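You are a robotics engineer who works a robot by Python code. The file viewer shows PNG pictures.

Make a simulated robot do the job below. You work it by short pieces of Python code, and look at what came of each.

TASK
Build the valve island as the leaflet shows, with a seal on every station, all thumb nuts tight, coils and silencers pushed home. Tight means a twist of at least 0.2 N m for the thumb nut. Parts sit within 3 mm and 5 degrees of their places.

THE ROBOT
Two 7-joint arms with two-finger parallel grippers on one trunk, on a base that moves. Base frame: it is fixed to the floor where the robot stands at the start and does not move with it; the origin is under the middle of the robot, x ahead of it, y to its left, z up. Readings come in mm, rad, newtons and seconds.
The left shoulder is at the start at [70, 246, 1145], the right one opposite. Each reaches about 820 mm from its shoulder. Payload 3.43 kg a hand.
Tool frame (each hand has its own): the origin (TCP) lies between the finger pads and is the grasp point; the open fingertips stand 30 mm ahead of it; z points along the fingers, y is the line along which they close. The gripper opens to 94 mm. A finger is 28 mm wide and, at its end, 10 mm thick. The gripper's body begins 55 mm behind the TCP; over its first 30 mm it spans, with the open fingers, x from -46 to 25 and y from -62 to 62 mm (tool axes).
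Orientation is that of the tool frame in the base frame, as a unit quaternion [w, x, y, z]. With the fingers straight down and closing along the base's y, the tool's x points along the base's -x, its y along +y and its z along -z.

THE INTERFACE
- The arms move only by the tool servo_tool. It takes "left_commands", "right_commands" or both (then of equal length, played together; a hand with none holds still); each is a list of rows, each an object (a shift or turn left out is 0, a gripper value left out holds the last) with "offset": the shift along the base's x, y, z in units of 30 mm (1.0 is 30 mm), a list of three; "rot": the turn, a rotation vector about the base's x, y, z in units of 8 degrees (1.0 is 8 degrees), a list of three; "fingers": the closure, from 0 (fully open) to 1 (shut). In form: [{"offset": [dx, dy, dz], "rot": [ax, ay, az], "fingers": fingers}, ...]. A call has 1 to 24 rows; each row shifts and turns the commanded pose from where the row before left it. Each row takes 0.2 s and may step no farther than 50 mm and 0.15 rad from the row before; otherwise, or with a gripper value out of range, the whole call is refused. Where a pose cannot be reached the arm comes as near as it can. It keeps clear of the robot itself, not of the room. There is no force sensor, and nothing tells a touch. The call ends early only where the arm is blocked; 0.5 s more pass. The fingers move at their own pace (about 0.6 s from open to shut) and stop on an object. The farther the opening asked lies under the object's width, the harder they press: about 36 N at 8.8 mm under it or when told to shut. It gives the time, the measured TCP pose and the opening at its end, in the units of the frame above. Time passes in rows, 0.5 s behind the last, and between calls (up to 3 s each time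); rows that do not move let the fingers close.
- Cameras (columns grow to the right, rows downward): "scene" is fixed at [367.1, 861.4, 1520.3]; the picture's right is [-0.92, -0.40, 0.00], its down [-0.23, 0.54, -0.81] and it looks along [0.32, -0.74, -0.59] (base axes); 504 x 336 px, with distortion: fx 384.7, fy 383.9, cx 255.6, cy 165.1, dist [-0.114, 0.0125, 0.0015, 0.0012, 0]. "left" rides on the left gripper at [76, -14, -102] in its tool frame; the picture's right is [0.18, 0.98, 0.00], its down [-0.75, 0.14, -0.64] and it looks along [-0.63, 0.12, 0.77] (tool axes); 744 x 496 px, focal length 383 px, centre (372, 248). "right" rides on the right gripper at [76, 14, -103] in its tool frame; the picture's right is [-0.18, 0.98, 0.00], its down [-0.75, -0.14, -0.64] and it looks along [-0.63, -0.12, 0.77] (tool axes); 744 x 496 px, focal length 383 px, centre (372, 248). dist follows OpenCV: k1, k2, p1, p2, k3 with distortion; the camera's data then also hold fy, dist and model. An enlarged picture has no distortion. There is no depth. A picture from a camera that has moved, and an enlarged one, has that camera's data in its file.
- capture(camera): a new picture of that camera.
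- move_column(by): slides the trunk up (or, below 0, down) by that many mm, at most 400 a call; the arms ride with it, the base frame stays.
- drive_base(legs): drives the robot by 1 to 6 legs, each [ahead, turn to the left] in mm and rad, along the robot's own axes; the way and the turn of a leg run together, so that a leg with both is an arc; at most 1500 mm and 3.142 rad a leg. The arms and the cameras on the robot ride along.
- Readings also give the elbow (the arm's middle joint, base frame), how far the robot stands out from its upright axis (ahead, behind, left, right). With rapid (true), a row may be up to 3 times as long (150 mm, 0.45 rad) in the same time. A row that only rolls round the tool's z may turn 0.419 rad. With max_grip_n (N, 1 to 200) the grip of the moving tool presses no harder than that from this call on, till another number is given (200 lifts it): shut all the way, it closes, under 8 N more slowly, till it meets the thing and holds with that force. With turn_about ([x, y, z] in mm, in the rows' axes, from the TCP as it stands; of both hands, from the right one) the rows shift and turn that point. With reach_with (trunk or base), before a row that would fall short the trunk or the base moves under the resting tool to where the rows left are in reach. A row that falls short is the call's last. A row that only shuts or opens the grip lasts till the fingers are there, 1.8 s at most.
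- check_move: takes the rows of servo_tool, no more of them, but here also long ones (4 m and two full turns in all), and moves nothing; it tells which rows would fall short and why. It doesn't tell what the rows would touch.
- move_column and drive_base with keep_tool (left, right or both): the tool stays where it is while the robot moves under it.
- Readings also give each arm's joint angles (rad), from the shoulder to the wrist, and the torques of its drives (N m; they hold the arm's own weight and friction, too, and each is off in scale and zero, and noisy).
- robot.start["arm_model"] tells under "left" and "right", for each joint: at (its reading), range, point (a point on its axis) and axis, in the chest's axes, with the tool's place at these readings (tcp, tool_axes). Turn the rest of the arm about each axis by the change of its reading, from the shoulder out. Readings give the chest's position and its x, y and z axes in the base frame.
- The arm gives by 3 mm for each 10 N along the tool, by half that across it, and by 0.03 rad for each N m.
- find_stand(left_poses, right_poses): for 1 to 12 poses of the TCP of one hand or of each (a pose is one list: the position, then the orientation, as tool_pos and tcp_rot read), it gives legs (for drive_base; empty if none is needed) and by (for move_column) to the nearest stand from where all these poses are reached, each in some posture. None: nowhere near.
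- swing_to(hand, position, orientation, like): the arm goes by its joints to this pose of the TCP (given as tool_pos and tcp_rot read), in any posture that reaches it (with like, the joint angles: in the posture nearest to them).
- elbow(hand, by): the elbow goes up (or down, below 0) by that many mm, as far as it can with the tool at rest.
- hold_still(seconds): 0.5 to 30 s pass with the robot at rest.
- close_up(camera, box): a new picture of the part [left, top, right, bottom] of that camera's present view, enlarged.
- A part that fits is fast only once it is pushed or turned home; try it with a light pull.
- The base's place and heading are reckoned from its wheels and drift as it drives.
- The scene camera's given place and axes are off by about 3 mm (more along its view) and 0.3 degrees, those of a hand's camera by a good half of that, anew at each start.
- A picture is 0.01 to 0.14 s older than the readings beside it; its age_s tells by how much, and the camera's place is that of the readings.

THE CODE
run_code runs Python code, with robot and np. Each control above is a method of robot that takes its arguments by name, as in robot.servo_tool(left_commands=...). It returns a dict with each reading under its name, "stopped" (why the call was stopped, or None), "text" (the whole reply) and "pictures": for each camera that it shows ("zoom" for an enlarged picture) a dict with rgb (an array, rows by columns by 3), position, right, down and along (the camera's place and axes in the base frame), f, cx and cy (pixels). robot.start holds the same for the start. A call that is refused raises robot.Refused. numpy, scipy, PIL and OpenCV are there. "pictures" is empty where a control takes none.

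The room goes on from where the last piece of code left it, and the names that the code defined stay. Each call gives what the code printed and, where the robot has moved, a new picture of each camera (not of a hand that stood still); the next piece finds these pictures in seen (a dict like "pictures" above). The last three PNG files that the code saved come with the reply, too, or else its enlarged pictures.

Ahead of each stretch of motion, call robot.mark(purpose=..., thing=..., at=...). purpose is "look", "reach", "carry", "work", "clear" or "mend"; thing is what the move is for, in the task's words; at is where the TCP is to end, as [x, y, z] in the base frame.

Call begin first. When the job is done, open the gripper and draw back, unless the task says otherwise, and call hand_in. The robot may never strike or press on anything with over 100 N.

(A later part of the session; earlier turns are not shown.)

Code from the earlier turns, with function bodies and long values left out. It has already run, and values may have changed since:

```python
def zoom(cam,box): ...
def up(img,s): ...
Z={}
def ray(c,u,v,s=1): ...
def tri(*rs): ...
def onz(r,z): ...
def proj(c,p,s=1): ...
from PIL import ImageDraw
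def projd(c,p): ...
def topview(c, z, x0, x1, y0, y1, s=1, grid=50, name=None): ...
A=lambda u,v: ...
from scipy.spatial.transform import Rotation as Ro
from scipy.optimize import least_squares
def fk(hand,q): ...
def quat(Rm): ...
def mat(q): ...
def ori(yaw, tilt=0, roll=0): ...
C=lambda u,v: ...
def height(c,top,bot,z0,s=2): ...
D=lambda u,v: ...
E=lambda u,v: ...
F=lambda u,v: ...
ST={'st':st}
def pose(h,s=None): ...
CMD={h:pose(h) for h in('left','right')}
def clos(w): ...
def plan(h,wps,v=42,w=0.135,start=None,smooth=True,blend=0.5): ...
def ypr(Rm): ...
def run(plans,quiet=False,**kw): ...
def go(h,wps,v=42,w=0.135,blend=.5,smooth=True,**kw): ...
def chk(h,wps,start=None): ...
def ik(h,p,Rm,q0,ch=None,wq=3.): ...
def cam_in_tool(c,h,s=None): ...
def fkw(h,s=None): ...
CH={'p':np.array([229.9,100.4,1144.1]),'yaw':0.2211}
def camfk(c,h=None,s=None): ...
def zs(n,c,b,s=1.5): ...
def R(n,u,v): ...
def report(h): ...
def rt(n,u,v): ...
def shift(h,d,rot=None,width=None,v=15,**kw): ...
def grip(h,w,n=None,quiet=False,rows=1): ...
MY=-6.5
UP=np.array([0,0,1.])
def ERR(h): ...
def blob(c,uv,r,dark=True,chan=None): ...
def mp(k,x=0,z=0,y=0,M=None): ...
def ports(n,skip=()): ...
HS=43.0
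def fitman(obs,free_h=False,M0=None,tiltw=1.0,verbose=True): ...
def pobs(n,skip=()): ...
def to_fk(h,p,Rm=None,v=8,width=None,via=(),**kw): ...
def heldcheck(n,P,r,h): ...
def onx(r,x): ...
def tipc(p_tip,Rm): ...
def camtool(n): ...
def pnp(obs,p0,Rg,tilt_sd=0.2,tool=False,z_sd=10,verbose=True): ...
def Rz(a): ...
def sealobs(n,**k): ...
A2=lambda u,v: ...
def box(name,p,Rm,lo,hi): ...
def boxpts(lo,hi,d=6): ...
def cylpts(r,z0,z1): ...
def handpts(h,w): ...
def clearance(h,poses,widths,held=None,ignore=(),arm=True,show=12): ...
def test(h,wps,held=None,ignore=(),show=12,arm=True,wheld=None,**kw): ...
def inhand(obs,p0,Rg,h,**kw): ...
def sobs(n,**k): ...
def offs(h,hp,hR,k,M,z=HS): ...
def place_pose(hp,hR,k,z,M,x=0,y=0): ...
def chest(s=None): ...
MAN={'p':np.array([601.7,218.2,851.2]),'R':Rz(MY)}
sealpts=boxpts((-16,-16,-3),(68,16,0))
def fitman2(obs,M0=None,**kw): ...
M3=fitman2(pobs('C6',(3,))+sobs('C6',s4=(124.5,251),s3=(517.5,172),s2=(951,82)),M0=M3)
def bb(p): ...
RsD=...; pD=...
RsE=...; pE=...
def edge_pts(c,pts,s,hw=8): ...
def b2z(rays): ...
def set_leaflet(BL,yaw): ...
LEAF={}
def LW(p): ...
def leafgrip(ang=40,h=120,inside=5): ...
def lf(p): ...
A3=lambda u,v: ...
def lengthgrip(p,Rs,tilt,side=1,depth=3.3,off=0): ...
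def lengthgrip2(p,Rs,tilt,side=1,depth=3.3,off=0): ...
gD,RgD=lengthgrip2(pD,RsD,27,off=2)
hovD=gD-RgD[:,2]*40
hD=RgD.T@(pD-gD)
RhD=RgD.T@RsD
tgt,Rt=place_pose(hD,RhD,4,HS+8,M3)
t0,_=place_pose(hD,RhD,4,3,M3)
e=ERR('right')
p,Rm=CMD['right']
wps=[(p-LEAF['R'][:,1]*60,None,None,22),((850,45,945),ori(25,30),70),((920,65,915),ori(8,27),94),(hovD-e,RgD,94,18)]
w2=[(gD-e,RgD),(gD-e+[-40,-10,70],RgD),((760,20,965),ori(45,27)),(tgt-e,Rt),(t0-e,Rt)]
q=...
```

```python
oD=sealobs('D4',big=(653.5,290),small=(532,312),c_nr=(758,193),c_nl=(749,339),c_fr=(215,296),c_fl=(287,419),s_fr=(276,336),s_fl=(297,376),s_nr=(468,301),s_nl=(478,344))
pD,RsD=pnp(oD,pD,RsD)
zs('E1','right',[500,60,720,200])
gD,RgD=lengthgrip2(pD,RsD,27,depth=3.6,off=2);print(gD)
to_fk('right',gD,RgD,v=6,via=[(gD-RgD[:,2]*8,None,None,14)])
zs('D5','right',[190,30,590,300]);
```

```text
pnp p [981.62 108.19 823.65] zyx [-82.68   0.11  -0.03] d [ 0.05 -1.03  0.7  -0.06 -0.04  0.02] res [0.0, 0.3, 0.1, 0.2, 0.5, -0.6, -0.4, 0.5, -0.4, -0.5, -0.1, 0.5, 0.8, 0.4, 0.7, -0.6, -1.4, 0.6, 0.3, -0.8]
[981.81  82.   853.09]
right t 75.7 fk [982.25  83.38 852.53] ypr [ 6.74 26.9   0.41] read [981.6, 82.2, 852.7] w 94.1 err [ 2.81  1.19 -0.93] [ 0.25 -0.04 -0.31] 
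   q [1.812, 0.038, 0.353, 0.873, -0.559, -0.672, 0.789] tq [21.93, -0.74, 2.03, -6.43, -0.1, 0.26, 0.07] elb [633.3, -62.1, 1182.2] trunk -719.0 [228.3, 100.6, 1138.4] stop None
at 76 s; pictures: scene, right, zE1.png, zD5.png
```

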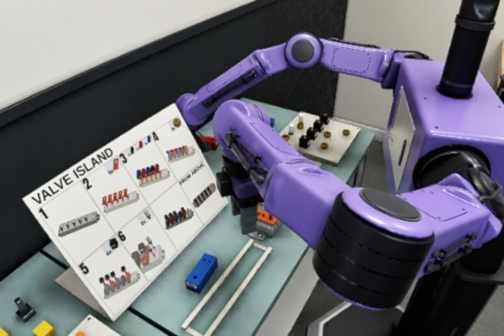

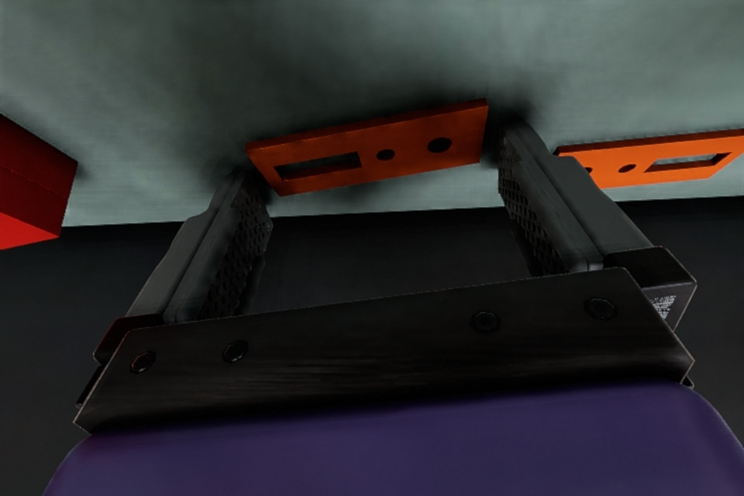

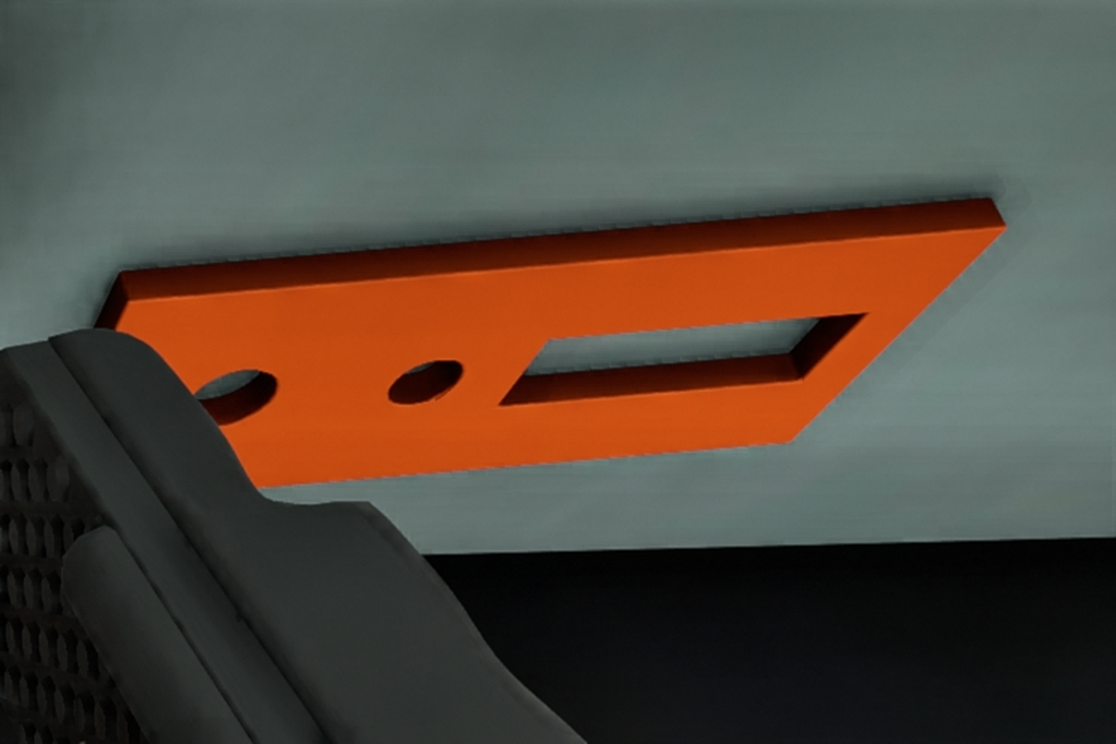

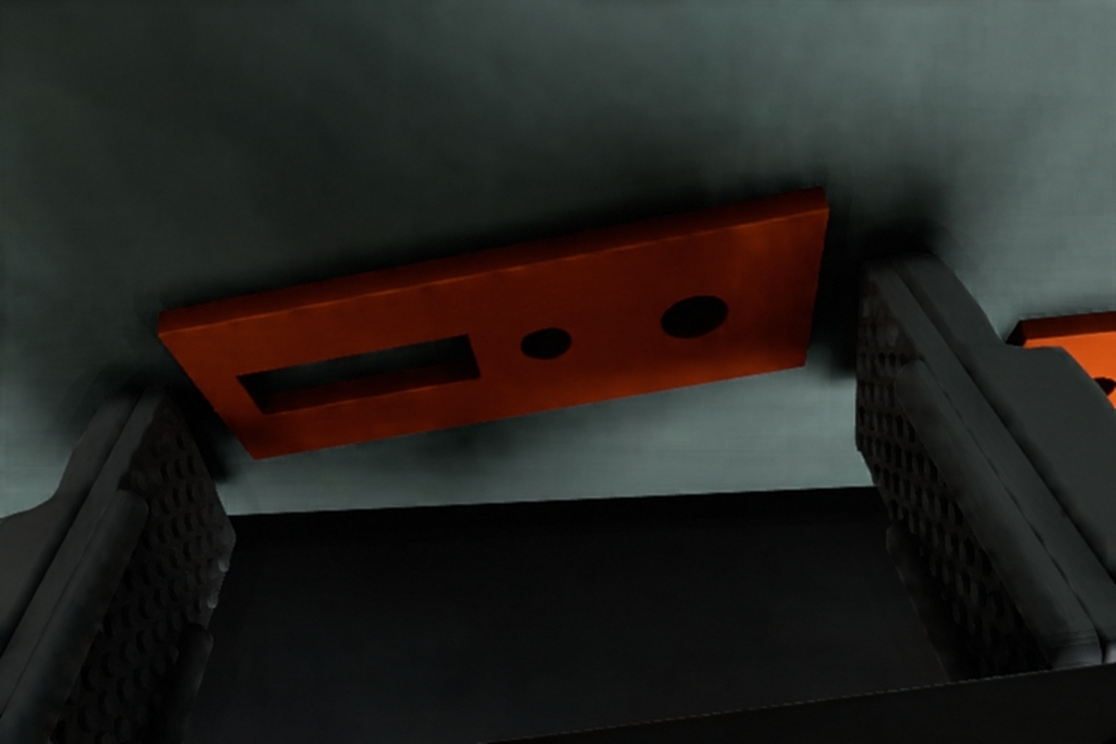

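```python
oD=sealobs('D5',big=(694.5,316.5),small=(546,343.5),c_nr=(829,208),c_nl=(806,365),c_fr=(158,335),c_fl=(254,460),s_fr=(236,375),s_fl=(264,415),s_nr=(469,334),s_nl=(481,378))
pD,RsD=pnp(oD,pD,RsD)
pE,RsE=pnp(sealobs('E1',small=(426,382),c_nl=(129,301),c_fl=(1005,226),c_fr=(792,442),s_nl=(549,340),s_nr=(498,406),s_fl=(868,312),s_fr=(803,380)),pE,RsE)
print('thickness',height(camfk(Z['E1']),(1005,226),(991,198),pE[2]-3,1.5))
p,Rm=fkw('right');dz=[RsD.T@(p+Rm@np.array([14,y,30])-pD) for y in(-47,47)];print(dz)
d=np.mean([x[2] for x in dz])
if d>-2.8: shift('right',[0,0,-3.5-d],v=3)
grip('right',0,30)
robot.mark(purpose='carry',thing='seal to station 4',at=[609,58,886])
p=CMD['right'][0]
go('right',[(p+[-1,0,10],None,None,6),(p+[-35,-8,60],None,None,22)])
zs('D6','right',[190,30,590,300]);
```

```text
pnp p [981.27 109.43 822.93] zyx [-82.9    0.01  -0.14] d [-1.27 -0.18 -0.73 -0.11 -0.1  -0.22] res [-0.2, 0.4, 0.5, -0.2, 0.7, -0.3, -0.6, 0.9, -0.6, -0.8, 0.4, 0.2, 1.0, 0.7, 0.6, 0.4, -2.1, -0.1, 0.3, -0.8]
pnp p [1012.61  174.9   822.13] zyx [90.1  -0.3  -0.17] d [ 0.73 -0.91 -0.74 -0.19 -0.31  0.1 ] res [0.3, -0.1, 0.1, 0.8, 2.2, -0.3, -0.3, -0.1, -0.3, -0.0, 0.7, -0.3, -1.8, 0.5, -1.1, -0.5]
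thickness 3.4548256771252
[array([72.76, -1.3 , -3.77]), array([-21.24,  -1.01,  -3.2 ])]
right t 76.5 fk [982.15  82.75 852.26] ypr [ 6.82 26.85  0.18] read [981.5, 82.2, 852.5] w 82.7 err [ 2.71  0.55 -1.2 ] [ 0.04 -0.02 -0.33] 
   q [1.812, 0.037, 0.351, 0.873, -0.56, -0.674, 0.791] tq [22.03, -1.02, 2.45, -7.54, -0.12, 0.33, 0.01] elb [634.5, -63.9, 1182.9] trunk -719.0 [228.4, 100.5, 1138.4] stop None
right t 78.3 fk [947.84  73.13 911.43] ypr [ 6.85 26.93  0.01] read [946.1, 73.3, 910.5] w 82.7 err [ 3.39 -1.06 -2.03] [-0.1  -0.11 -0.38] 
   q [2.093, 0.058, 0.293, 1.216, -0.572, -0.611, 0.862] tq [21.65, -0.56, 2.6, -7.23, -0.09, 0.29, -0.01] elb [609.5, -75.1, 1258.2] trunk -719.0 [228.7, 100.6, 1138.4] stop None
at 78 s; pictures: scene, right, zD6.png
```

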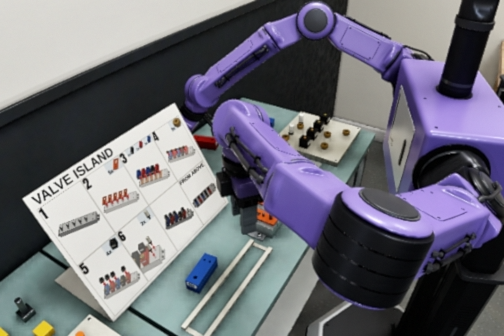

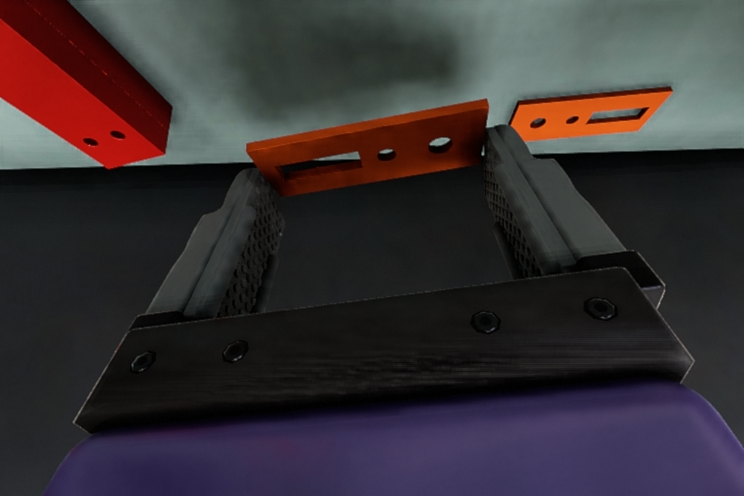

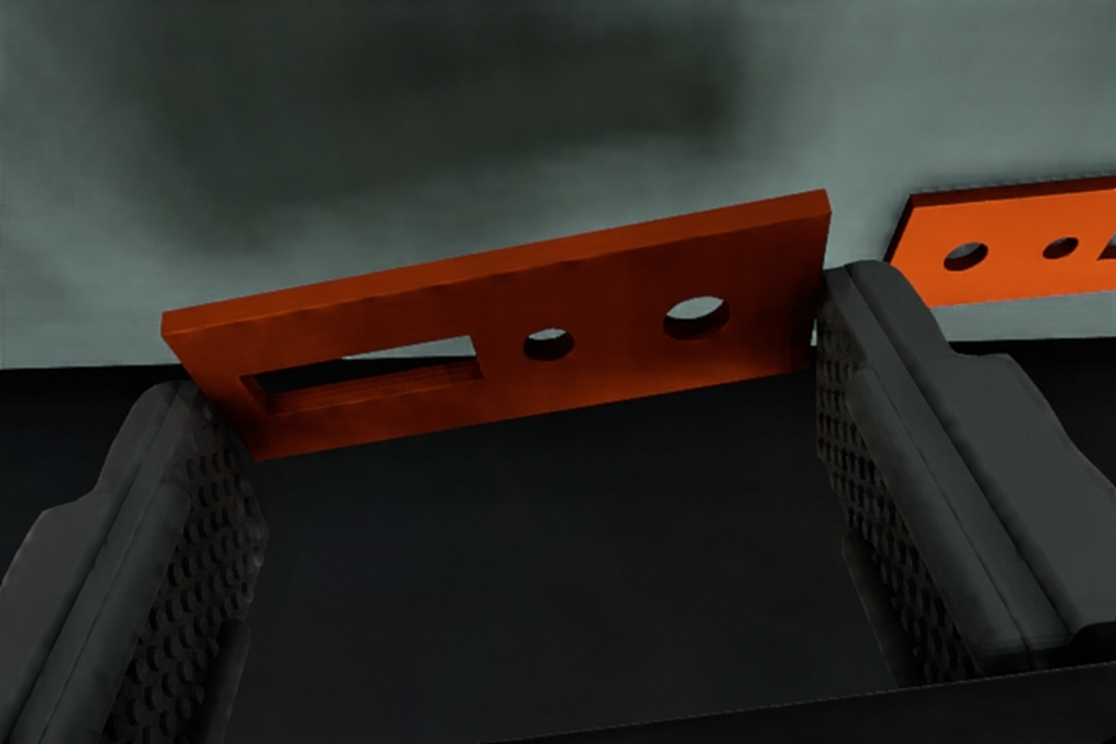

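```python
pf,Rf=fkw('right',Z['D5']['st'])
oD6=sealobs('D6',big=(696.5,317.5),small=(549,344.5),c_nr=(831,210),c_nl=(808,367),c_fr=(161,336),c_fl=(257,461),s_fr=(239,376),s_nr=(472,335),s_nl=(484,379))
hD,RhD=pnp(oD6,Rf.T@(pD-pf),Rf.T@RsD,tool=True,tilt_sd=0.3)
tgt,Rt=place_pose(hD,RhD,4,HS+3+5,M3);print(tgt,ypr(Rt))
e=ERR('right')
wps=[((780,45,960),ori(40,27)),(tgt-e+[15,0,20],ori(80,27)),(tgt-e,Rt,None,10)]
test('right',wps,hD+sealpts@RhD.T,wheld=83,show=25)
r=chk('right',wps)
if r['text'].startswith('every'):
    go('right',wps,v=36)
    zs('D7','right',[200,0,560,240]);
```

```text
pnp p [11.18 26.1  27.72] zyx [-90.29   0.26 152.95] d [-0.31  0.4  -0.01 -0.02 -0.01 -0.04] res [0.2, 0.7, 0.1, 0.1, 1.1, -0.5, -0.8, -0.0, 0.1, -0.5, 0.1, 0.0, 1.2, 0.8, -2.2, 0.2, -0.1, -0.7]
[609.39  58.07 934.22] [83.39 27.08  0.44]
clear: [('stud4', 'held', 6.2, 12), ('stud4', 'fing', 13.9, 12)] of 13 q_end [ 2.61  0.74  0.38  2.46 -1.08 -0.45 -0.04]
every row is in reach
right t 81.6 fk [608.31  58.79 934.69] ypr [83.56 27.14  0.3 ] read [608.1, 58.9, 936.0] w 82.8 err [ 2.32 -0.34 -1.56] [ 0.04 -0.13  0.1 ] 
   q [2.609, 0.745, 0.389, 2.459, -1.089, -0.457, -0.026] tq [11.37, -3.09, 5.38, -2.72, -0.06, 0.57, 0.0] elb [521.7, -278.4, 1311.9] trunk -719.0 [228.6, 100.5, 1138.3] stop None
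at 82 s; pictures: scene, right, zD7.png
```

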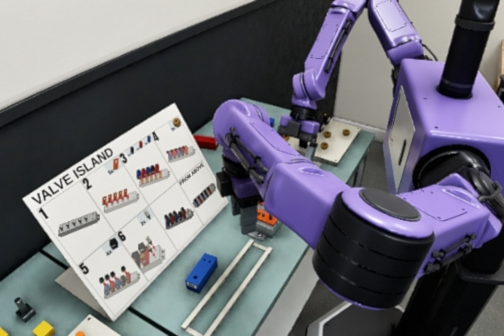

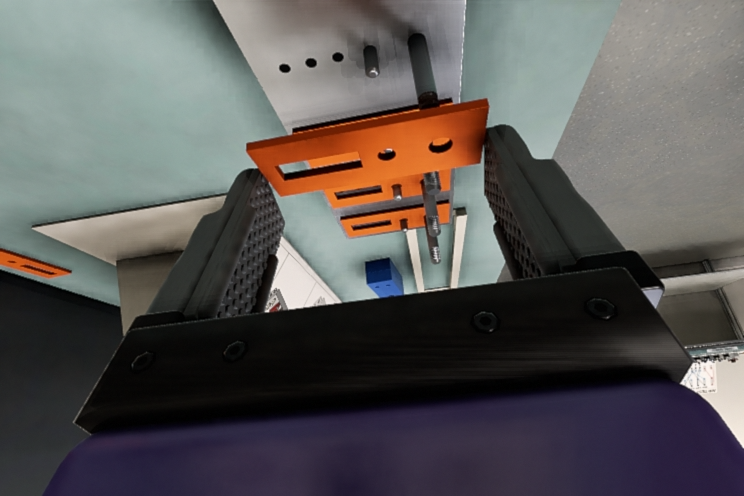

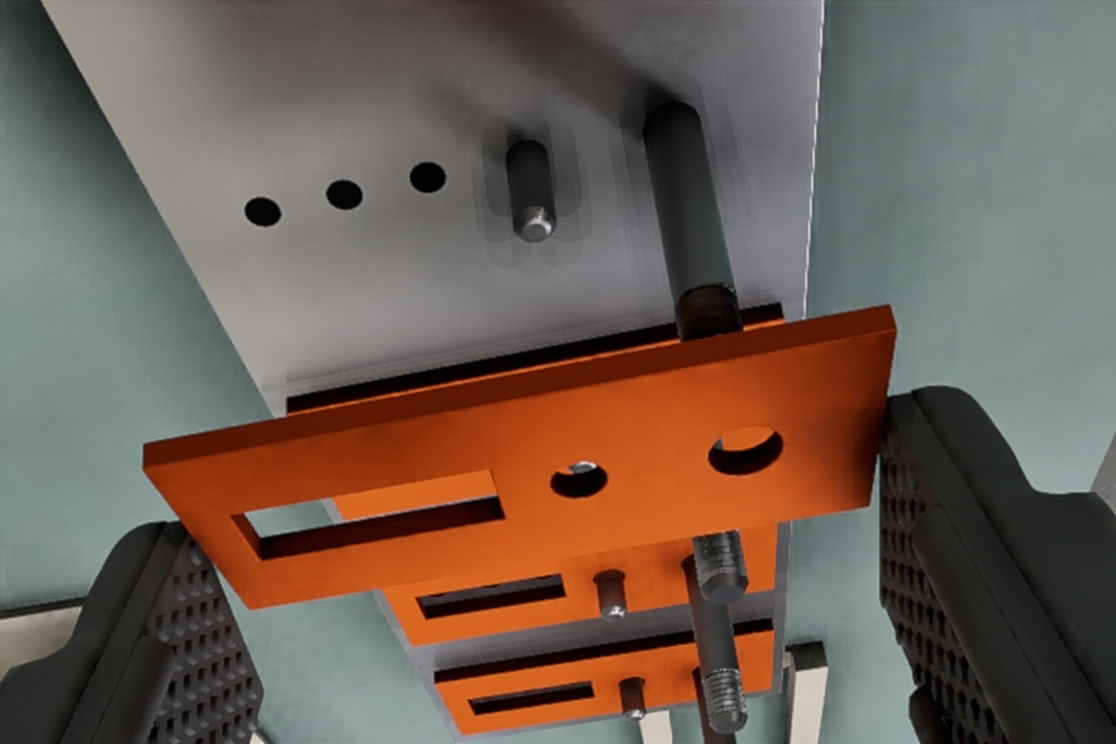

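```python
def loc(n,uv,M):
    o,d=R(n,*uv);return M['R'].T@(o-M['p']),M['R'].T@d
M3a=fitman2(pobs('C4',(3,))+pobs('C5',(3,))+sobs('C4',s4=(133,255),s3=(518.5,173.5),s2=(941.5,82))+sobs('C5',s5=(285,329)))
for uv,k in(((464,419),5),((750,363),4)):
    o,d=loc('C5',uv,M3a);t=(-52*(k-1)-o[1])/d[1];print('pin',o+t*d)
HP=14.
def pinobs(n,**k): return [(n,(int(a[1]),20,HP),np.array(uv)/Z[n]['s']) for a,uv in k.items()]
def fitman3(obs,lines=(),M0=None):
    M0=M0 or MAN;cams={n:camfk(Z[n]) for n in set([o[0] for o in obs]+[l[0] for l in lines])}
    mk=lambda x:{'p':M0['p']+x[:3],'R':Ro.from_rotvec(np.radians(x[3:6])).as_matrix()@M0['R']}
    def f(x):
        M=mk(x);r=[]
        for n,kxz,uv in obs: r+=list((proj(cams[n],mp(*kxz,M=M))-uv)*1000/cams[n]['f']/0.5)
        for n,xx,uv in lines:
            a,b=proj(cams[n],np.array([mp(3,xx,M=M),mp(4,xx,M=M)]));t=(b-a)/np.linalg.norm(b-a);q=np.array(uv)/Z[n]['s']-a;r.append((q[0]*t[1]-q[1]*t[0])*1000/cams[n]['f']/0.8)
        return np.r_[r,x[3:6]/0.2,x[:3]/3]
    s=least_squares(f,np.zeros(6),loss='soft_l1');print('fit',s.x,'res',np.round(s.fun[:-6],1).tolist(),'sd',np.sqrt(np.diag(np.linalg.inv(s.jac.T@s.jac))));return mk(s.x)
M4=fitman3([o for o in pobs('D7',(1,2,3,5))]+sobs('D7',s3=(723,587),s2=(729,720))+pinobs('D7',p4=(536.5,230),p2=(614,612),p1=(635,715)),
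  [('D7',72,(42,0)),('D7',72,(272,415)),('D7',-20,(824,0)),('D7',-20,(805,315))],M0=M3a)
offs('right',hD,RhD,4,M4);offs('right',hD,RhD,4,M3);
```

```text
fit [-0.91  0.03  2.28  0.07  0.02  0.24  0.  ] rms 0.37 n 19
pin [  19.76 -208.     12.83]
pin [  19.73 -156.     13.41]
fit [ 0.4   0.52 -4.22 -0.33 -0.35 -0.02] res [-0.2, -1.1, 1.1, -0.7, 2.1, -0.3, 3.1, 2.7, 0.1, 0.5, -2.0, 0.3, -0.0, 1.9, -0.4, -1.1, -0.8, 1.8, -2.2, -2.2] sd [0.15 0.28 0.21 0.12 0.16 0.07]
offset [-1.33  0.26 12.19] zyx [0.11 0.25 0.31]
offset [-1.08  0.58  8.41] zyx [ 0.1  -0.13  0.06]
at 82 s; pictures: none, as the robot has not moved
```

```python
HP=13.
M4=fitman3([o for o in pobs('D7',(1,2,3,5))]+sobs('D7',s3=(723,587),s2=(729,720))+pinobs('D7',p4=(536.5,230),p2=(614,612),p1=(635,715)),
  [('D7',72,(42,0)),('D7',72,(272,415)),('D7',-20,(824,0)),('D7',-20,(805,315))],M0=M3a)
offs('right',hD,RhD,4,M4)
tgt,Rt=place_pose(hD,RhD,4,HS+3+1.5,M4)
to_fk('right',tgt,None,v=5)
offs('right',hD,RhD,4,M4)
zs('D8','right',[200,0,560,240]);
```

```text
fit [ 0.3   0.32 -3.05 -0.07 -0.1  -0.01] res [-0.1, 0.0, 0.9, -0.0, 1.6, -0.0, 2.6, 7.5, 0.1, 6.6, -3.5, -7.3, -0.4, 0.0, -0.5, -1.4, -0.7, 1.2, -0.8, -0.7] sd [0.14 0.21 0.21 0.1  0.16 0.06]
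offset [-1.56  0.7  11.64] zyx [ 0.1  -0.02  0.08]
right t 82.8 fk [610.42  57.85 927.  ] ypr [83.52 27.12  0.25] read [609.7, 57.1, 928.0] w 82.8 err [ 2.94 -0.42 -2.1 ] [ 0.02 -0.18  0.03] 
   q [2.588, 0.728, 0.377, 2.45, -1.121, -0.426, -0.023] tq [10.6, -3.86, 5.57, -2.87, -0.06, 0.57, 0.02] elb [528.1, -272.7, 1315.5] trunk -719.0 [228.5, 100.5, 1138.3] stop None
offset [0.66 0.01 3.93] zyx [ 0.03 -0.07  0.06]
at 83 s; pictures: scene, right, zD8.png
```

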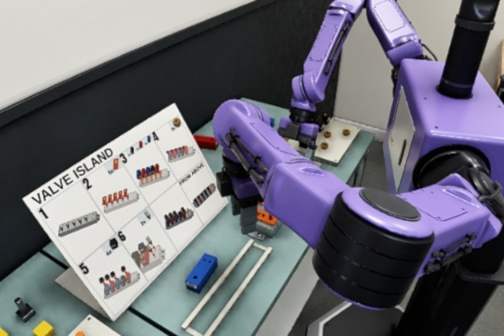

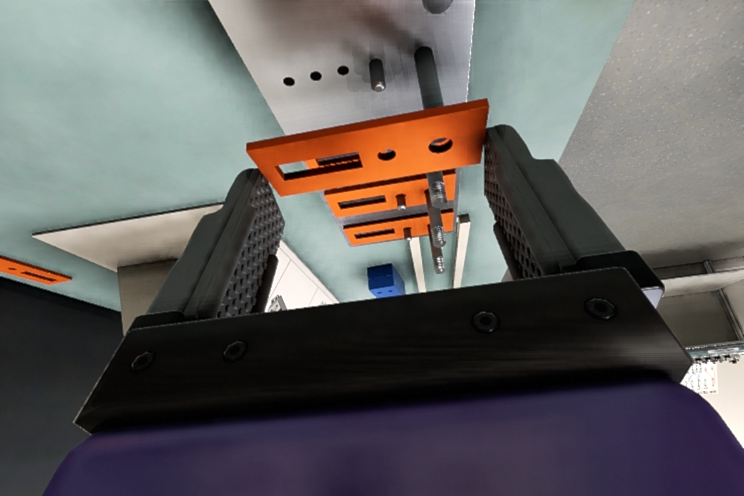

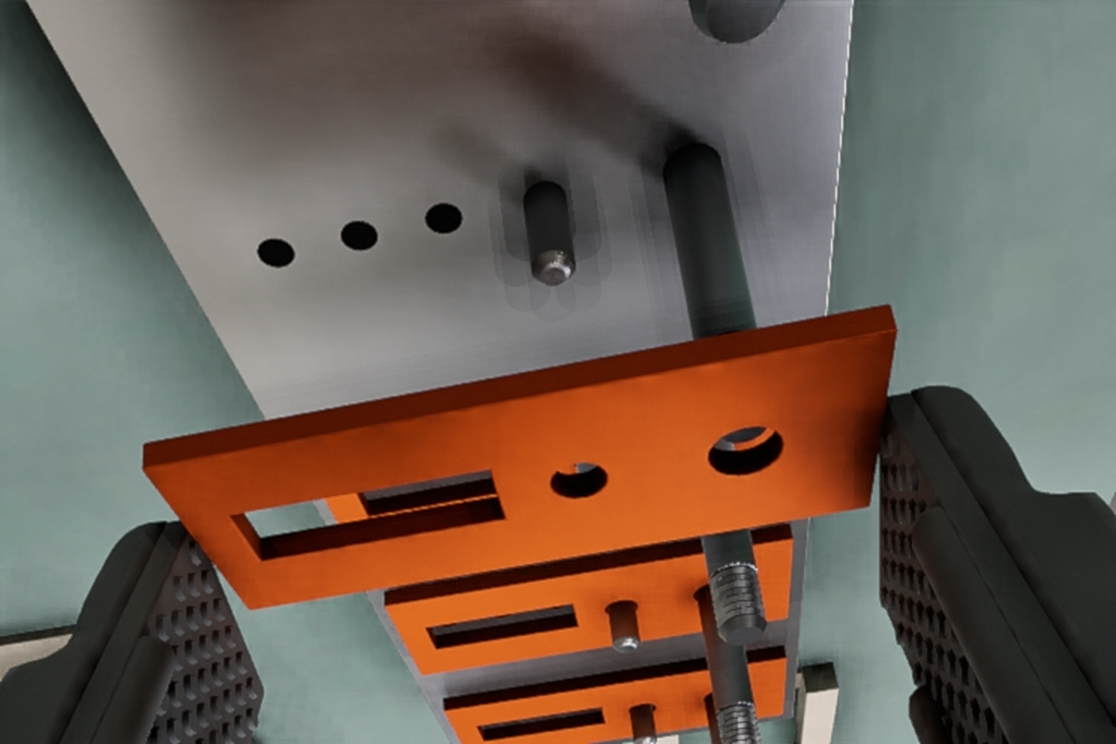

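```python
HP=14.
M4=fitman3([o for o in pobs('D8',(1,2,3,5))]+sobs('D8',s3=(742,629))+pinobs('D8',p4=(554,273),p2=(626.5,645)),
  [('D8',72,(26,0)),('D8',72,(265,418)),('D8',-20,(852,0)),('D8',-20,(828,312))],M0=M4)
offs('right',hD,RhD,4,M4)
zs('D9','right',[380,30,500,200])
def circ(c,r,Rm=np.eye(3),n=24): a=np.linspace(0,2*np.pi,n,endpoint=False);return c+np.stack([r*np.cos(a),r*np.sin(a),0*a],1)@Rm.T
def overlay(n,items,name=None):
    c=camfk(Z[n]);im=up(Z[n]['rgb'],Z[n]['s']);d=ImageDraw.Draw(im)
    for P,col in items:
        for u,v in proj(c,np.atleast_2d(P),Z[n]['s']): d.ellipse([u-1.2,v-1.2,u+1.2,v+1.2],fill=col)
    im.save(name or f'z{n}.png')
p,Rm=fkw('right')
overlay('D9',[(circ(mp(4,0,43,M=M4),3),'cyan'),(circ(mp(4,0,0,M=M4),4),'cyan'),(circ(mp(3,0,43,M=M4),3),'cyan'),(circ(p+Rm@hD,4.5),'yellow'),(circ(p+Rm@hD-3*UP,4.5),'lime')])
```

```text
fit [ 0.76 -0.16 -0.97 -0.26 -0.24 -0.06] res [-0.6, -1.0, 0.2, -0.6, 1.2, -0.5, 1.5, 2.3, -0.4, 1.8, 0.1, 0.1, -0.1, 0.5, -0.8, -2.9] sd [0.19 0.19 0.24 0.1  0.18 0.07]
offset [ 0.28 -0.1   4.27] zyx [0.09 0.2  0.29]
at 83 s; pictures: zD9.png
```

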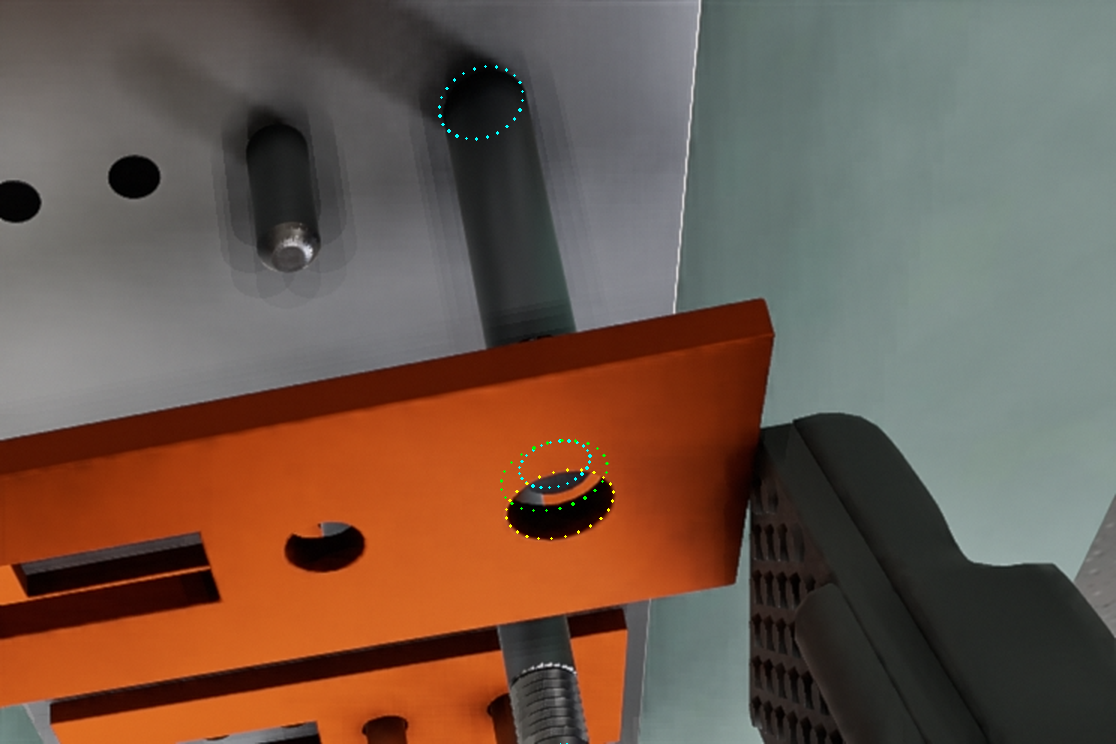

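```python
tgt,Rt=place_pose(hD,RhD,4,HS-6,M4,y=0.2)
to_fk('right',tgt,None,v=4)
offs('right',hD,RhD,4,M4,0)
zs('D10','right',[200,0,560,240]);
```

```text
right t 83.9 fk [610.42  58.4  917.32] ypr [83.68 27.12  0.2 ] read [610.0, 57.7, 918.2] w 82.8 err [ 3.22 -0.28 -1.61] [ 0.02 -0.22  0.18] 
   q [2.562, 0.695, 0.365, 2.443, -1.168, -0.377, -0.009] tq [11.11, -3.68, 5.14, -2.8, -0.1, 0.57, 0.02] elb [535.9, -265.6, 1316.0] trunk -719.0 [228.5, 100.6, 1138.3] stop None
offset [ 0.17  0.41 37.58] zyx [0.23 0.16 0.3 ]
at 84 s; pictures: scene, right, zD10.png
```

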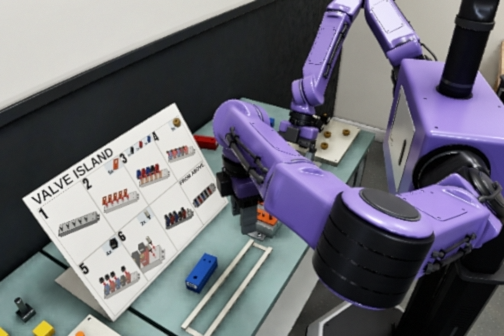

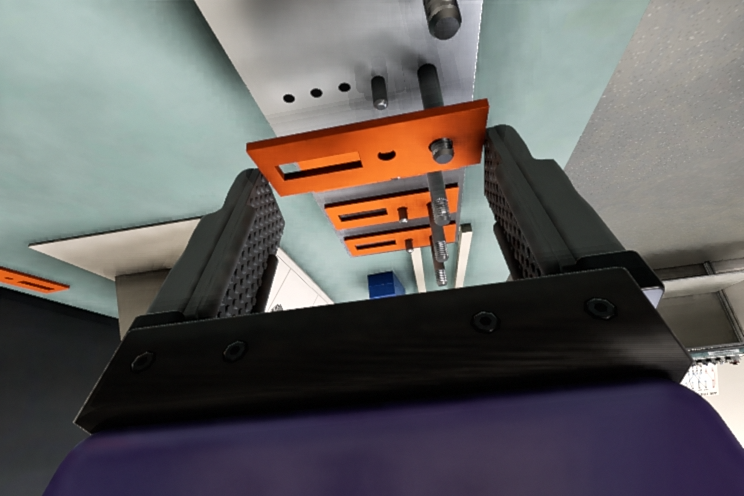

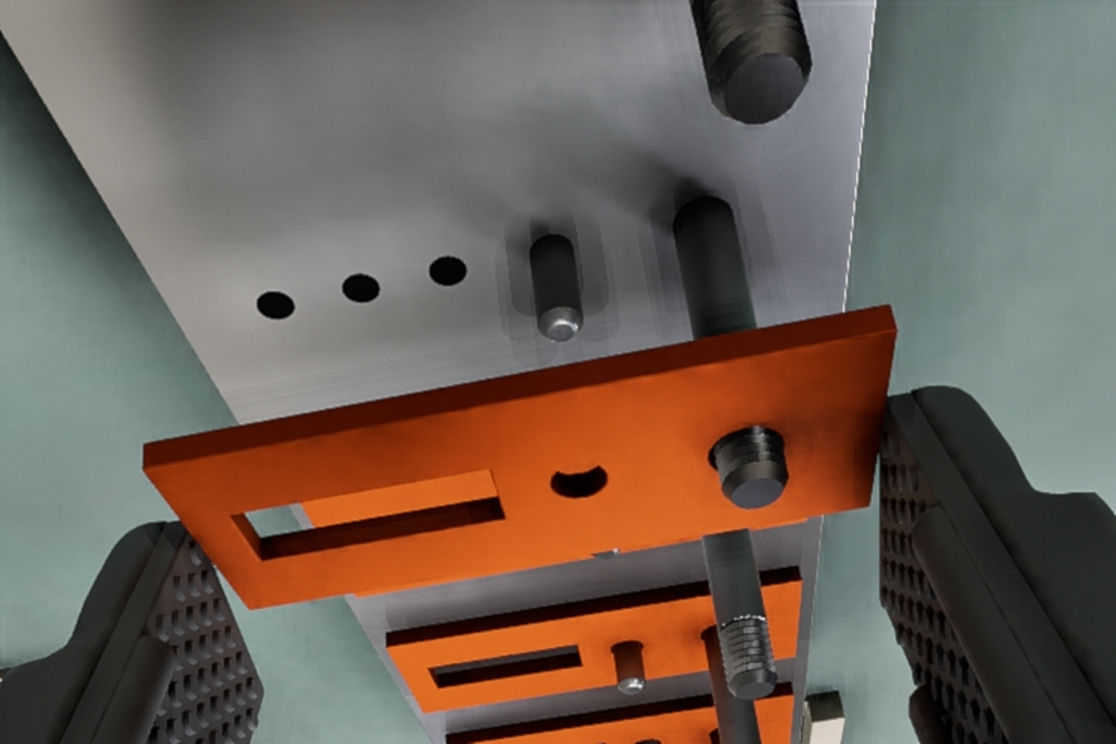

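```python
tgt,Rt=place_pose(hD,RhD,4,19,M4,x=-0.3,y=0.1)
to_fk('right',tgt,None,v=8)
a,b=offs('right',hD,RhD,4,M4,0)
tgt,Rt=place_pose(hD,RhD,4,4.8,M4,x=-0.3,y=0.1)
to_fk('right',tgt,None,v=5)
offs('right',hD,RhD,4,M4,0)
zs('D11','right',[200,0,560,240]);
```

```text
right t 85.0 fk [609.84  58.59 901.45] ypr [83.38 27.22  0.26] read [608.8, 58.3, 899.7] w 82.8 err [3.13 0.2  1.02] [ 0.12 -0.18 -0.09] 
   q [2.513, 0.634, 0.34, 2.431, -1.3, -0.284, 0.07] tq [11.37, -3.26, 5.35, -1.47, 0.16, 0.49, -0.01] elb [546.0, -249.1, 1318.8] trunk -719.0 [230.0, 100.7, 1140.9] stop None
offset [-0.53  0.78 21.74] zyx [-0.04  0.21  0.4 ]
right t 86.3 fk [609.87  57.52 885.73] ypr [83.67 27.07  0.04] read [608.4, 56.6, 884.4] w 82.8 err [ 2.99 -0.33  2.12] [-0.06 -0.36  0.1 ] 
   q [2.487, 0.543, 0.302, 2.417, -1.426, -0.173, 0.15] tq [10.27, -3.14, 3.18, -1.08, -0.03, 0.24, 0.08] elb [555.0, -224.1, 1325.4] trunk -719.0 [229.4, 100.4, 1140.6] stop None
offset [-0.38 -0.38  5.91] zyx [0.15 0.01 0.24]
at 86 s; pictures: scene, right, zD11.png
```

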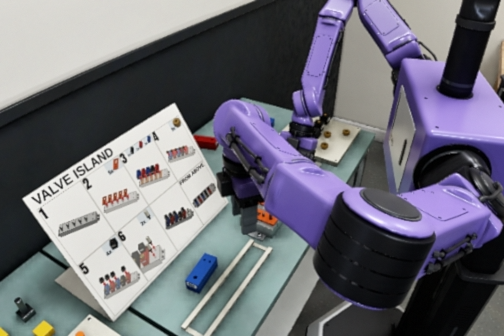

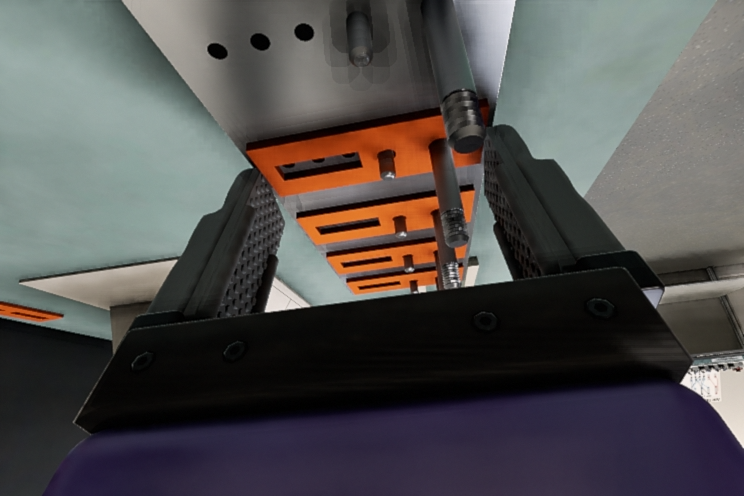

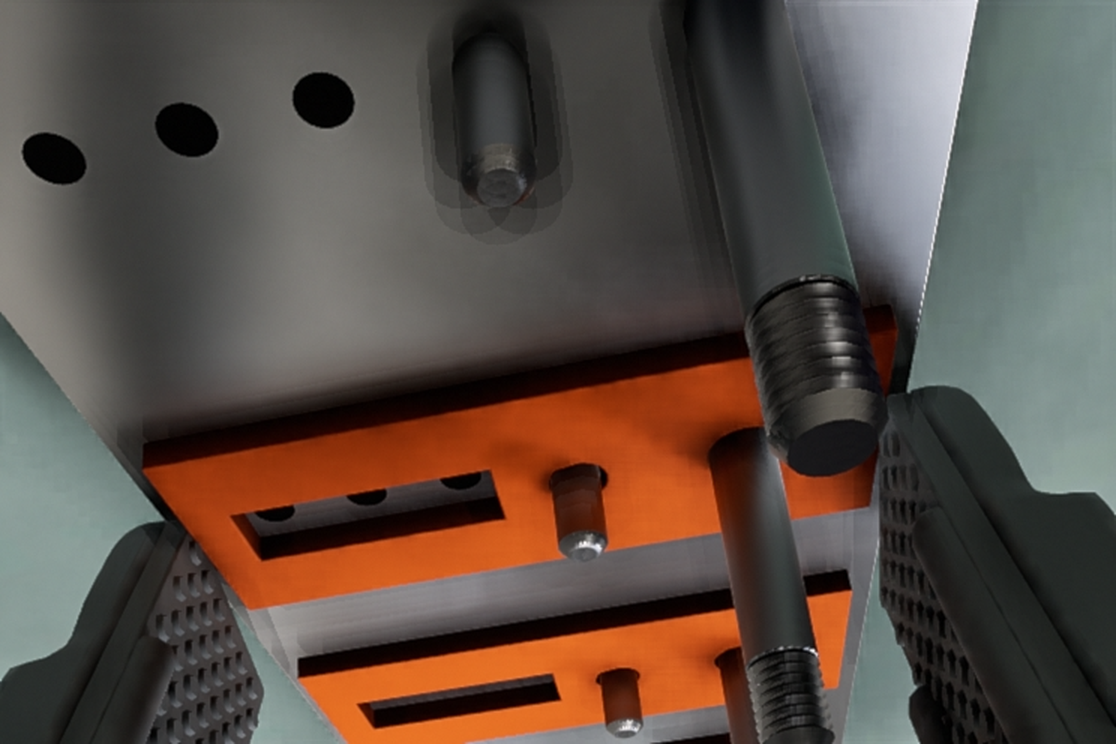

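```python
robot.mark(purpose='clear',thing='seal on station 4',at=[610,58,950])
grip('right',93)
box('wall',(0,0,0),Rz(MY),(1028,-2000,0),(1100,2000,2500))
def mgrip(delta,tilt,xs=2,depth=3.5):
    Rm=ori(270+MY-delta,-tilt);corner=pE+RsE@np.array([xs,0,0])-UP*depth;return corner-Rm@np.array([-14,0,30.]),Rm
qs=ST['st']['right_joint angles']
for delta,tilt in((20,55),(22,52),(25,52),(25,56),(30,50)):
    g,Rg=mgrip(delta,tilt);q=[1.62,0.63,1.22,1.0,-1.2,-1.0,-2.2]
    q,er,J=ik('right',g,Rg,q);print(delta,tilt,g,np.round(q,2),round(er,1),J[3])
    ST['st']['right_joint angles']=list(q);clearance('right',[(g,Rg)],[46],show=45);ST['st']['right_joint angles']=qs
```

```text
right t 87.0 fk [608.79  56.83 885.64] ypr [83.46 27.06  0.18] read [608.4, 56.0, 885.8] w 92.4 err [ 1.91 -1.01  2.03] [-0.05 -0.23 -0.06] 
   q [2.491, 0.541, 0.298, 2.421, -1.428, -0.169, 0.154] tq [10.45, -2.25, 3.71, -3.39, 0.03, 0.15, -0.03] elb [550.7, -222.9, 1325.9] trunk -719.0 [229.0, 100.4, 1140.4] stop None
20 55 [1005.23  162.09  847.32] [ 1.37 -0.02  0.05  0.19 -2.36  0.9  -1.75] 2.1 [ 621.82  -56.18 1055.12]
ik miss 0 2.1 [ 1.37 -0.03 -0.07  0.19 -2.23  0.91 -1.76]
clear: [('table', 'fing', 1.2, 0), ('wall', 'fing', 4.4, 0), ('wall', 'bar', 12.0, 0), ('wall', 'body', 19.7, 0), ('wall', 'cam', 20.1, 0), ('table', 'body', 32.1, 0), ('foot', 'fing', 38.1, 0), ('wall', 'flange', 38.4, 0), ('table', 'bar', 40.4, 0), ('foot', 'bar', 41.6, 0), ('wall', 'wrist', 41.6, 0)] of 1 q_end [ 1.37 -0.03 -0.07  0.19 -2.23  0.91 -1.76]
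22 52 [1005.44  163.69  848.14] [ 1.45  0.39  1.19  1.   -1.57 -0.24 -3.  ] 55.7 [ 638.89 -146.44 1095.88]
ik miss 0 55.7 [ 1.45  0.39  1.19  1.   -1.57 -0.24 -3.  ]
clear: [('table', 'fing', 1.3, 0), ('wall', 'fing', 4.2, 0), ('wall', 'bar', 12.6, 0), ('wall', 'cam', 18.1, 0), ('wall', 'body', 20.5, 0), ('table', 'body', 37.4, 0), ('foot', 'fing', 38.7, 0), ('wall', 'flange', 40.4, 0), ('foot', 'bar', 42.9, 0), ('wall', 'wrist', 44.1, 0), ('table', 'bar', 44.3, 0)] of 1 q_end [ 1.45  0.39  1.19  1.   -1.57 -0.24 -3.  ]
25 52 [1004.76  164.09  848.14] [ 1.42  0.39  1.26  0.98 -1.57 -0.29 -3.  ] 47.4 [ 637.76 -145.64 1088.81]
ik miss 0 47.4 [ 1.42  0.39  1.26  0.98 -1.57 -0.29 -3.  ]
clear: [('table', 'fing', 1.3, 0), ('wall', 'fing', 4.2, 0), ('wall', 'bar', 15.7, 0), ('wall', 'cam', 19.8, 0), ('wall', 'body', 24.3, 0), ('table', 'body', 37.4, 0), ('foot', 'fing', 38.2, 0), ('foot', 'bar', 41.3, 0), ('table', 'bar', 44.3, 0)] of 1 q_end [ 1.42  0.39  1.26  0.98 -1.57 -0.29 -3.  ]
25 56 [1003.71  162.36  847.02] [ 1.46  0.39  1.12  0.99 -1.57 -0.11 -3.  ] 45.9 [ 639.02 -146.48 1096.74]
ik miss 0 45.9 [ 1.46  0.39  1.12  0.99 -1.57 -0.11 -3.  ]
clear: [('table', 'fing', 1.2, 0), ('wall', 'fing', 4.8, 0), ('wall', 'bar', 18.1, 0), ('wall', 'cam', 24.8, 0), ('wall', 'body', 27.1, 0), ('table', 'body', 30.3, 0), ('foot', 'fing', 36.5, 0), ('foot', 'bar', 37.0, 0), ('table', 'bar', 39.1, 0)] of 1 q_end [ 1.46  0.39  1.12  0.99 -1.57 -0.11 -3.  ]
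30 50 [1004.29  165.66  848.65] [ 1.36  0.37  1.41  0.92 -1.57 -0.43 -3.  ] 33.9 [ 635.53 -139.22 1075.93]
ik miss 0 33.9 [ 1.36  0.37  1.41  0.92 -1.57 -0.43 -3.  ]
clear: [('table', 'fing', 1.3, 0), ('wall', 'fing', 3.9, 0), ('wall', 'bar', 19.5, 0), ('wall', 'cam', 19.9, 0), ('wall', 'body', 29.0, 0), ('foot', 'fing', 38.5, 0), ('table', 'body', 40.9, 0), ('foot', 'bar', 42.1, 0)] of 1 q_end [ 1.36  0.37  1.41  0.92 -1.57 -0.43 -3.  ]
at 87 s; pictures: scene, right
```

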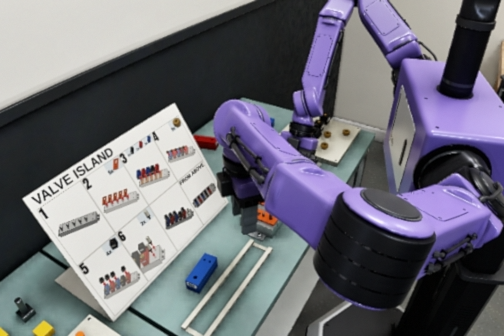

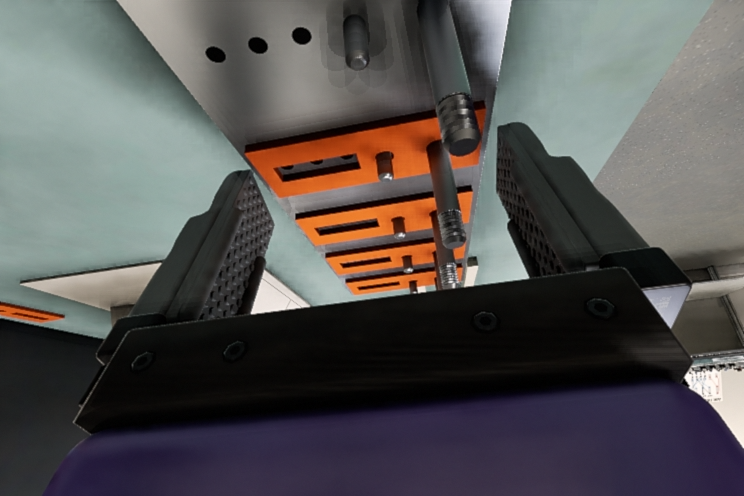

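```python
def mgrip(delta,tilt,xs=2,depth=3.5):
    Rm=ori(90+MY-delta,tilt);corner=pE+RsE@np.array([xs,0,0])-UP*depth;return corner-Rm@np.array([14,0,30.]),Rm
s_=ST['st'];CHs=dict(s_['CH']);s_['CH']=dict(CHs,yaw=CHs['yaw']+0.19)
for delta,tilt in((18,42),(20,40),(22,38),(25,38),(25,30),(30,35)):
    g,Rg=mgrip(delta,tilt);q=[1.62,0.4,0.9,1.0,-0.3,-1.0,-0.3]
    q,er,J=ik('right',g,Rg,q);print(delta,tilt,g,np.round(q,2),round(er,1),J[3])
    s_['right_joint angles']=list(q);clearance('right',[(g,Rg)],[46],show=35);s_['right_joint angles']=qs
for k in(5,3):
  for z in(880,950):
    q,er,J=ik('right',mp(k,20)*[1,1,0]+[0,0,z],ori(173.5),[2.1,1,1,2.2,-1,-1.3,-1.6]);print(k,z,np.round(q,2),round(er,1))
s_['CH']=CHs
```

```text
18 42 [1008.6  168.1  850.3] [ 1.51  0.51  1.06  0.76 -0.37 -0.72 -0.79] 0.0 [ 681.92 -100.67 1110.85]
clear: [('table', 'fing', 1.4, 0), ('wall', 'fing', 1.6, 0), ('wall', 'bar', 3.9, 0), ('wall', 'body', 9.9, 0), ('wall', 'flange', 26.3, 0), ('wall', 'wrist', 27.0, 0), ('table', 'cam', 28.3, 0), ('wall', 'fore', 34.1, 0)] of 1 q_end [ 1.51  0.51  1.06  0.76 -0.37 -0.72 -0.79]
20 40 [1008.79  169.24  850.62] [ 1.54  0.49  1.01  0.77 -0.4  -0.71 -0.7 ] 0.0 [ 682.51  -95.71 1117.15]
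clear: [('table', 'fing', 1.4, 0), ('wall', 'fing', 1.4, 0), ('wall', 'bar', 4.3, 0), ('wall', 'body', 10.5, 0), ('wall', 'flange', 28.0, 0), ('wall', 'wrist', 29.2, 0), ('table', 'cam', 33.4, 0)] of 1 q_end [ 1.54  0.49  1.01  0.77 -0.4  -0.71 -0.7 ]
22 38 [1009.06  170.36  850.9 ] [ 1.57  0.47  0.96  0.77 -0.42 -0.71 -0.62] 0.0 [ 682.8   -89.56 1122.73]
clear: [('wall', 'fing', 1.2, 0), ('table', 'fing', 1.4, 0), ('wall', 'bar', 4.6, 0), ('wall', 'body', 10.9, 0), ('wall', 'flange', 29.3, 0), ('wall', 'wrist', 30.8, 0)] of 1 q_end [ 1.57  0.47  0.96  0.77 -0.42 -0.71 -0.62]
25 38 [1008.72  170.55  850.9 ] [ 1.6   0.47  0.91  0.81 -0.45 -0.64 -0.54] 0.0 [ 683.17  -91.14 1129.39]
clear: [('table', 'fing', 1.4, 0), ('wall', 'fing', 1.5, 0), ('wall', 'bar', 6.6, 0), ('wall', 'body', 13.5, 0), ('wall', 'flange', 33.3, 0)] of 1 q_end [ 1.6   0.47  0.91  0.81 -0.45 -0.64 -0.54]
25 30 [1011.11  174.44  851.62] [ 1.58  0.34  0.87  0.61 -0.4  -0.87 -0.43] 0.0 [ 679.77  -54.76 1123.  ]
clear: [('wall', 'fing', -0.3, 0), ('wall', 'bar', 1.2, 0), ('table', 'fing', 1.5, 0), ('wall', 'body', 6.9, 0), ('wall', 'flange', 25.1, 0), ('wall', 'wrist', 26.0, 0), ('wall', 'fore', 33.2, 0)] of 1 q_end [ 1.58  0.34  0.87  0.61 -0.4  -0.87 -0.43]
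30 35 [1009.2   172.28  851.25] [ 1.64  0.42  0.8   0.82 -0.48 -0.63 -0.37] 0.0 [ 682.83  -78.43 1140.04]
clear: [('wall', 'fing', 1.3, 0), ('table', 'fing', 1.5, 0), ('wall', 'bar', 7.9, 0), ('wall', 'body', 15.1, 0)] of 1 q_end [ 1.64  0.42  0.8   0.82 -0.48 -0.63 -0.37]
5 880 [ 0.3   1.19  2.57  2.51 -1.22 -2.15 -0.79] 7.9
5 950 [ 2.97  0.29  0.11  2.51 -0.36 -0.71 -1.89] 15.4
3 880 [ 2.07  0.74  0.84  2.31 -1.19 -1.24 -0.85] 0.0
3 950 [ 2.28  0.77  0.88  2.33 -0.91 -1.35 -0.91] 0.0
at 87 s; pictures: none, as the robot has not moved
```

```python
p,Rm=CMD['right']
go('right',[(p+[0,0,60],None,None,28),(p+[45,-25,85],ori(70,32),60)])
robot.mark(purpose='reach',thing='last seal, near the wall',at=[1008,170,851])
def drive(legs,**kw):
    s0=ST['st'];e={h:(ERR(h),fkw(h)[1]@CMD[h][1].T) for h in CMD};chest(s0)
    s=robot.drive_base(legs=legs,**kw);ST['st']=s
    ax=np.array(s['chest axes']);CH['p']=np.array(s['chest position'],float);CH['yaw']=float(np.arctan2(ax[0,1]-ax[1,0],ax[0,0]+ax[1,1]))
    for h in CMD:
        p,Rm=fkw(h);CMD[h]=(p-e[h][0],e[h][1].T@Rm)
    print(s['robot x, y, heading'],CH,s['stopped']);[report(h) for h in CMD];return s
drive([[0,0.19]]);
```

```text
right t 88.6 fk [654.56  32.11 967.46] ypr [69.67 32.2   0.27] read [654.8, 30.8, 967.5] w 62.3 err [ 2.68 -0.73 -1.16] [ 0.27  0.14 -0.19] 
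   q [2.784, 0.852, 0.241, 2.433, -1.075, -0.452, 0.058] tq [10.22, -5.33, 5.78, -3.25, -0.06, 0.6, 0.0] elb [489.0, -311.7, 1315.4] trunk -719.0 [230.1, 99.7, 1140.6] stop None
[228.1, 100.1, 0.412] {'p': array([ 230. ,  100.7, 1139.5]), 'yaw': 0.4141224549492606} None
left t 90.1 fk [ 543.39  434.84 1009.07] ypr [55.75 -0.21 -0.15] read [543.2, 434.4, 1009.6] w 45.3 err [ 1.57 -1.58  0.21] [-0.29  0.04 -0.38] 
   q [2.239, 0.894, 1.03, 2.105, 1.431, 1.649, -2.014] tq [11.31, -2.62, 6.92, -2.8, -0.03, 0.08, -0.11] elb [263.0, 615.8, 1253.5] trunk -721.0 [230.0, 100.7, 1139.5] stop None
right t 90.1 fk [660.28 115.98 966.07] ypr [80.84 32.19  0.14] read [657.6, 116.5, 968.0] w 60.4 err [ 2.68 -0.73 -1.16] [ 0.27  0.14 -0.19] 
   q [2.78, 0.846, 0.244, 2.431, -1.077, -0.447, 0.059] tq [10.5, -5.47, 5.86, -3.47, -0.04, 0.59, 0.02] elb [565.1, -249.5, 1316.5] trunk -721.0 [230.0, 100.7, 1139.5] stop None
at 90 s; pictures: scene, right, left
```

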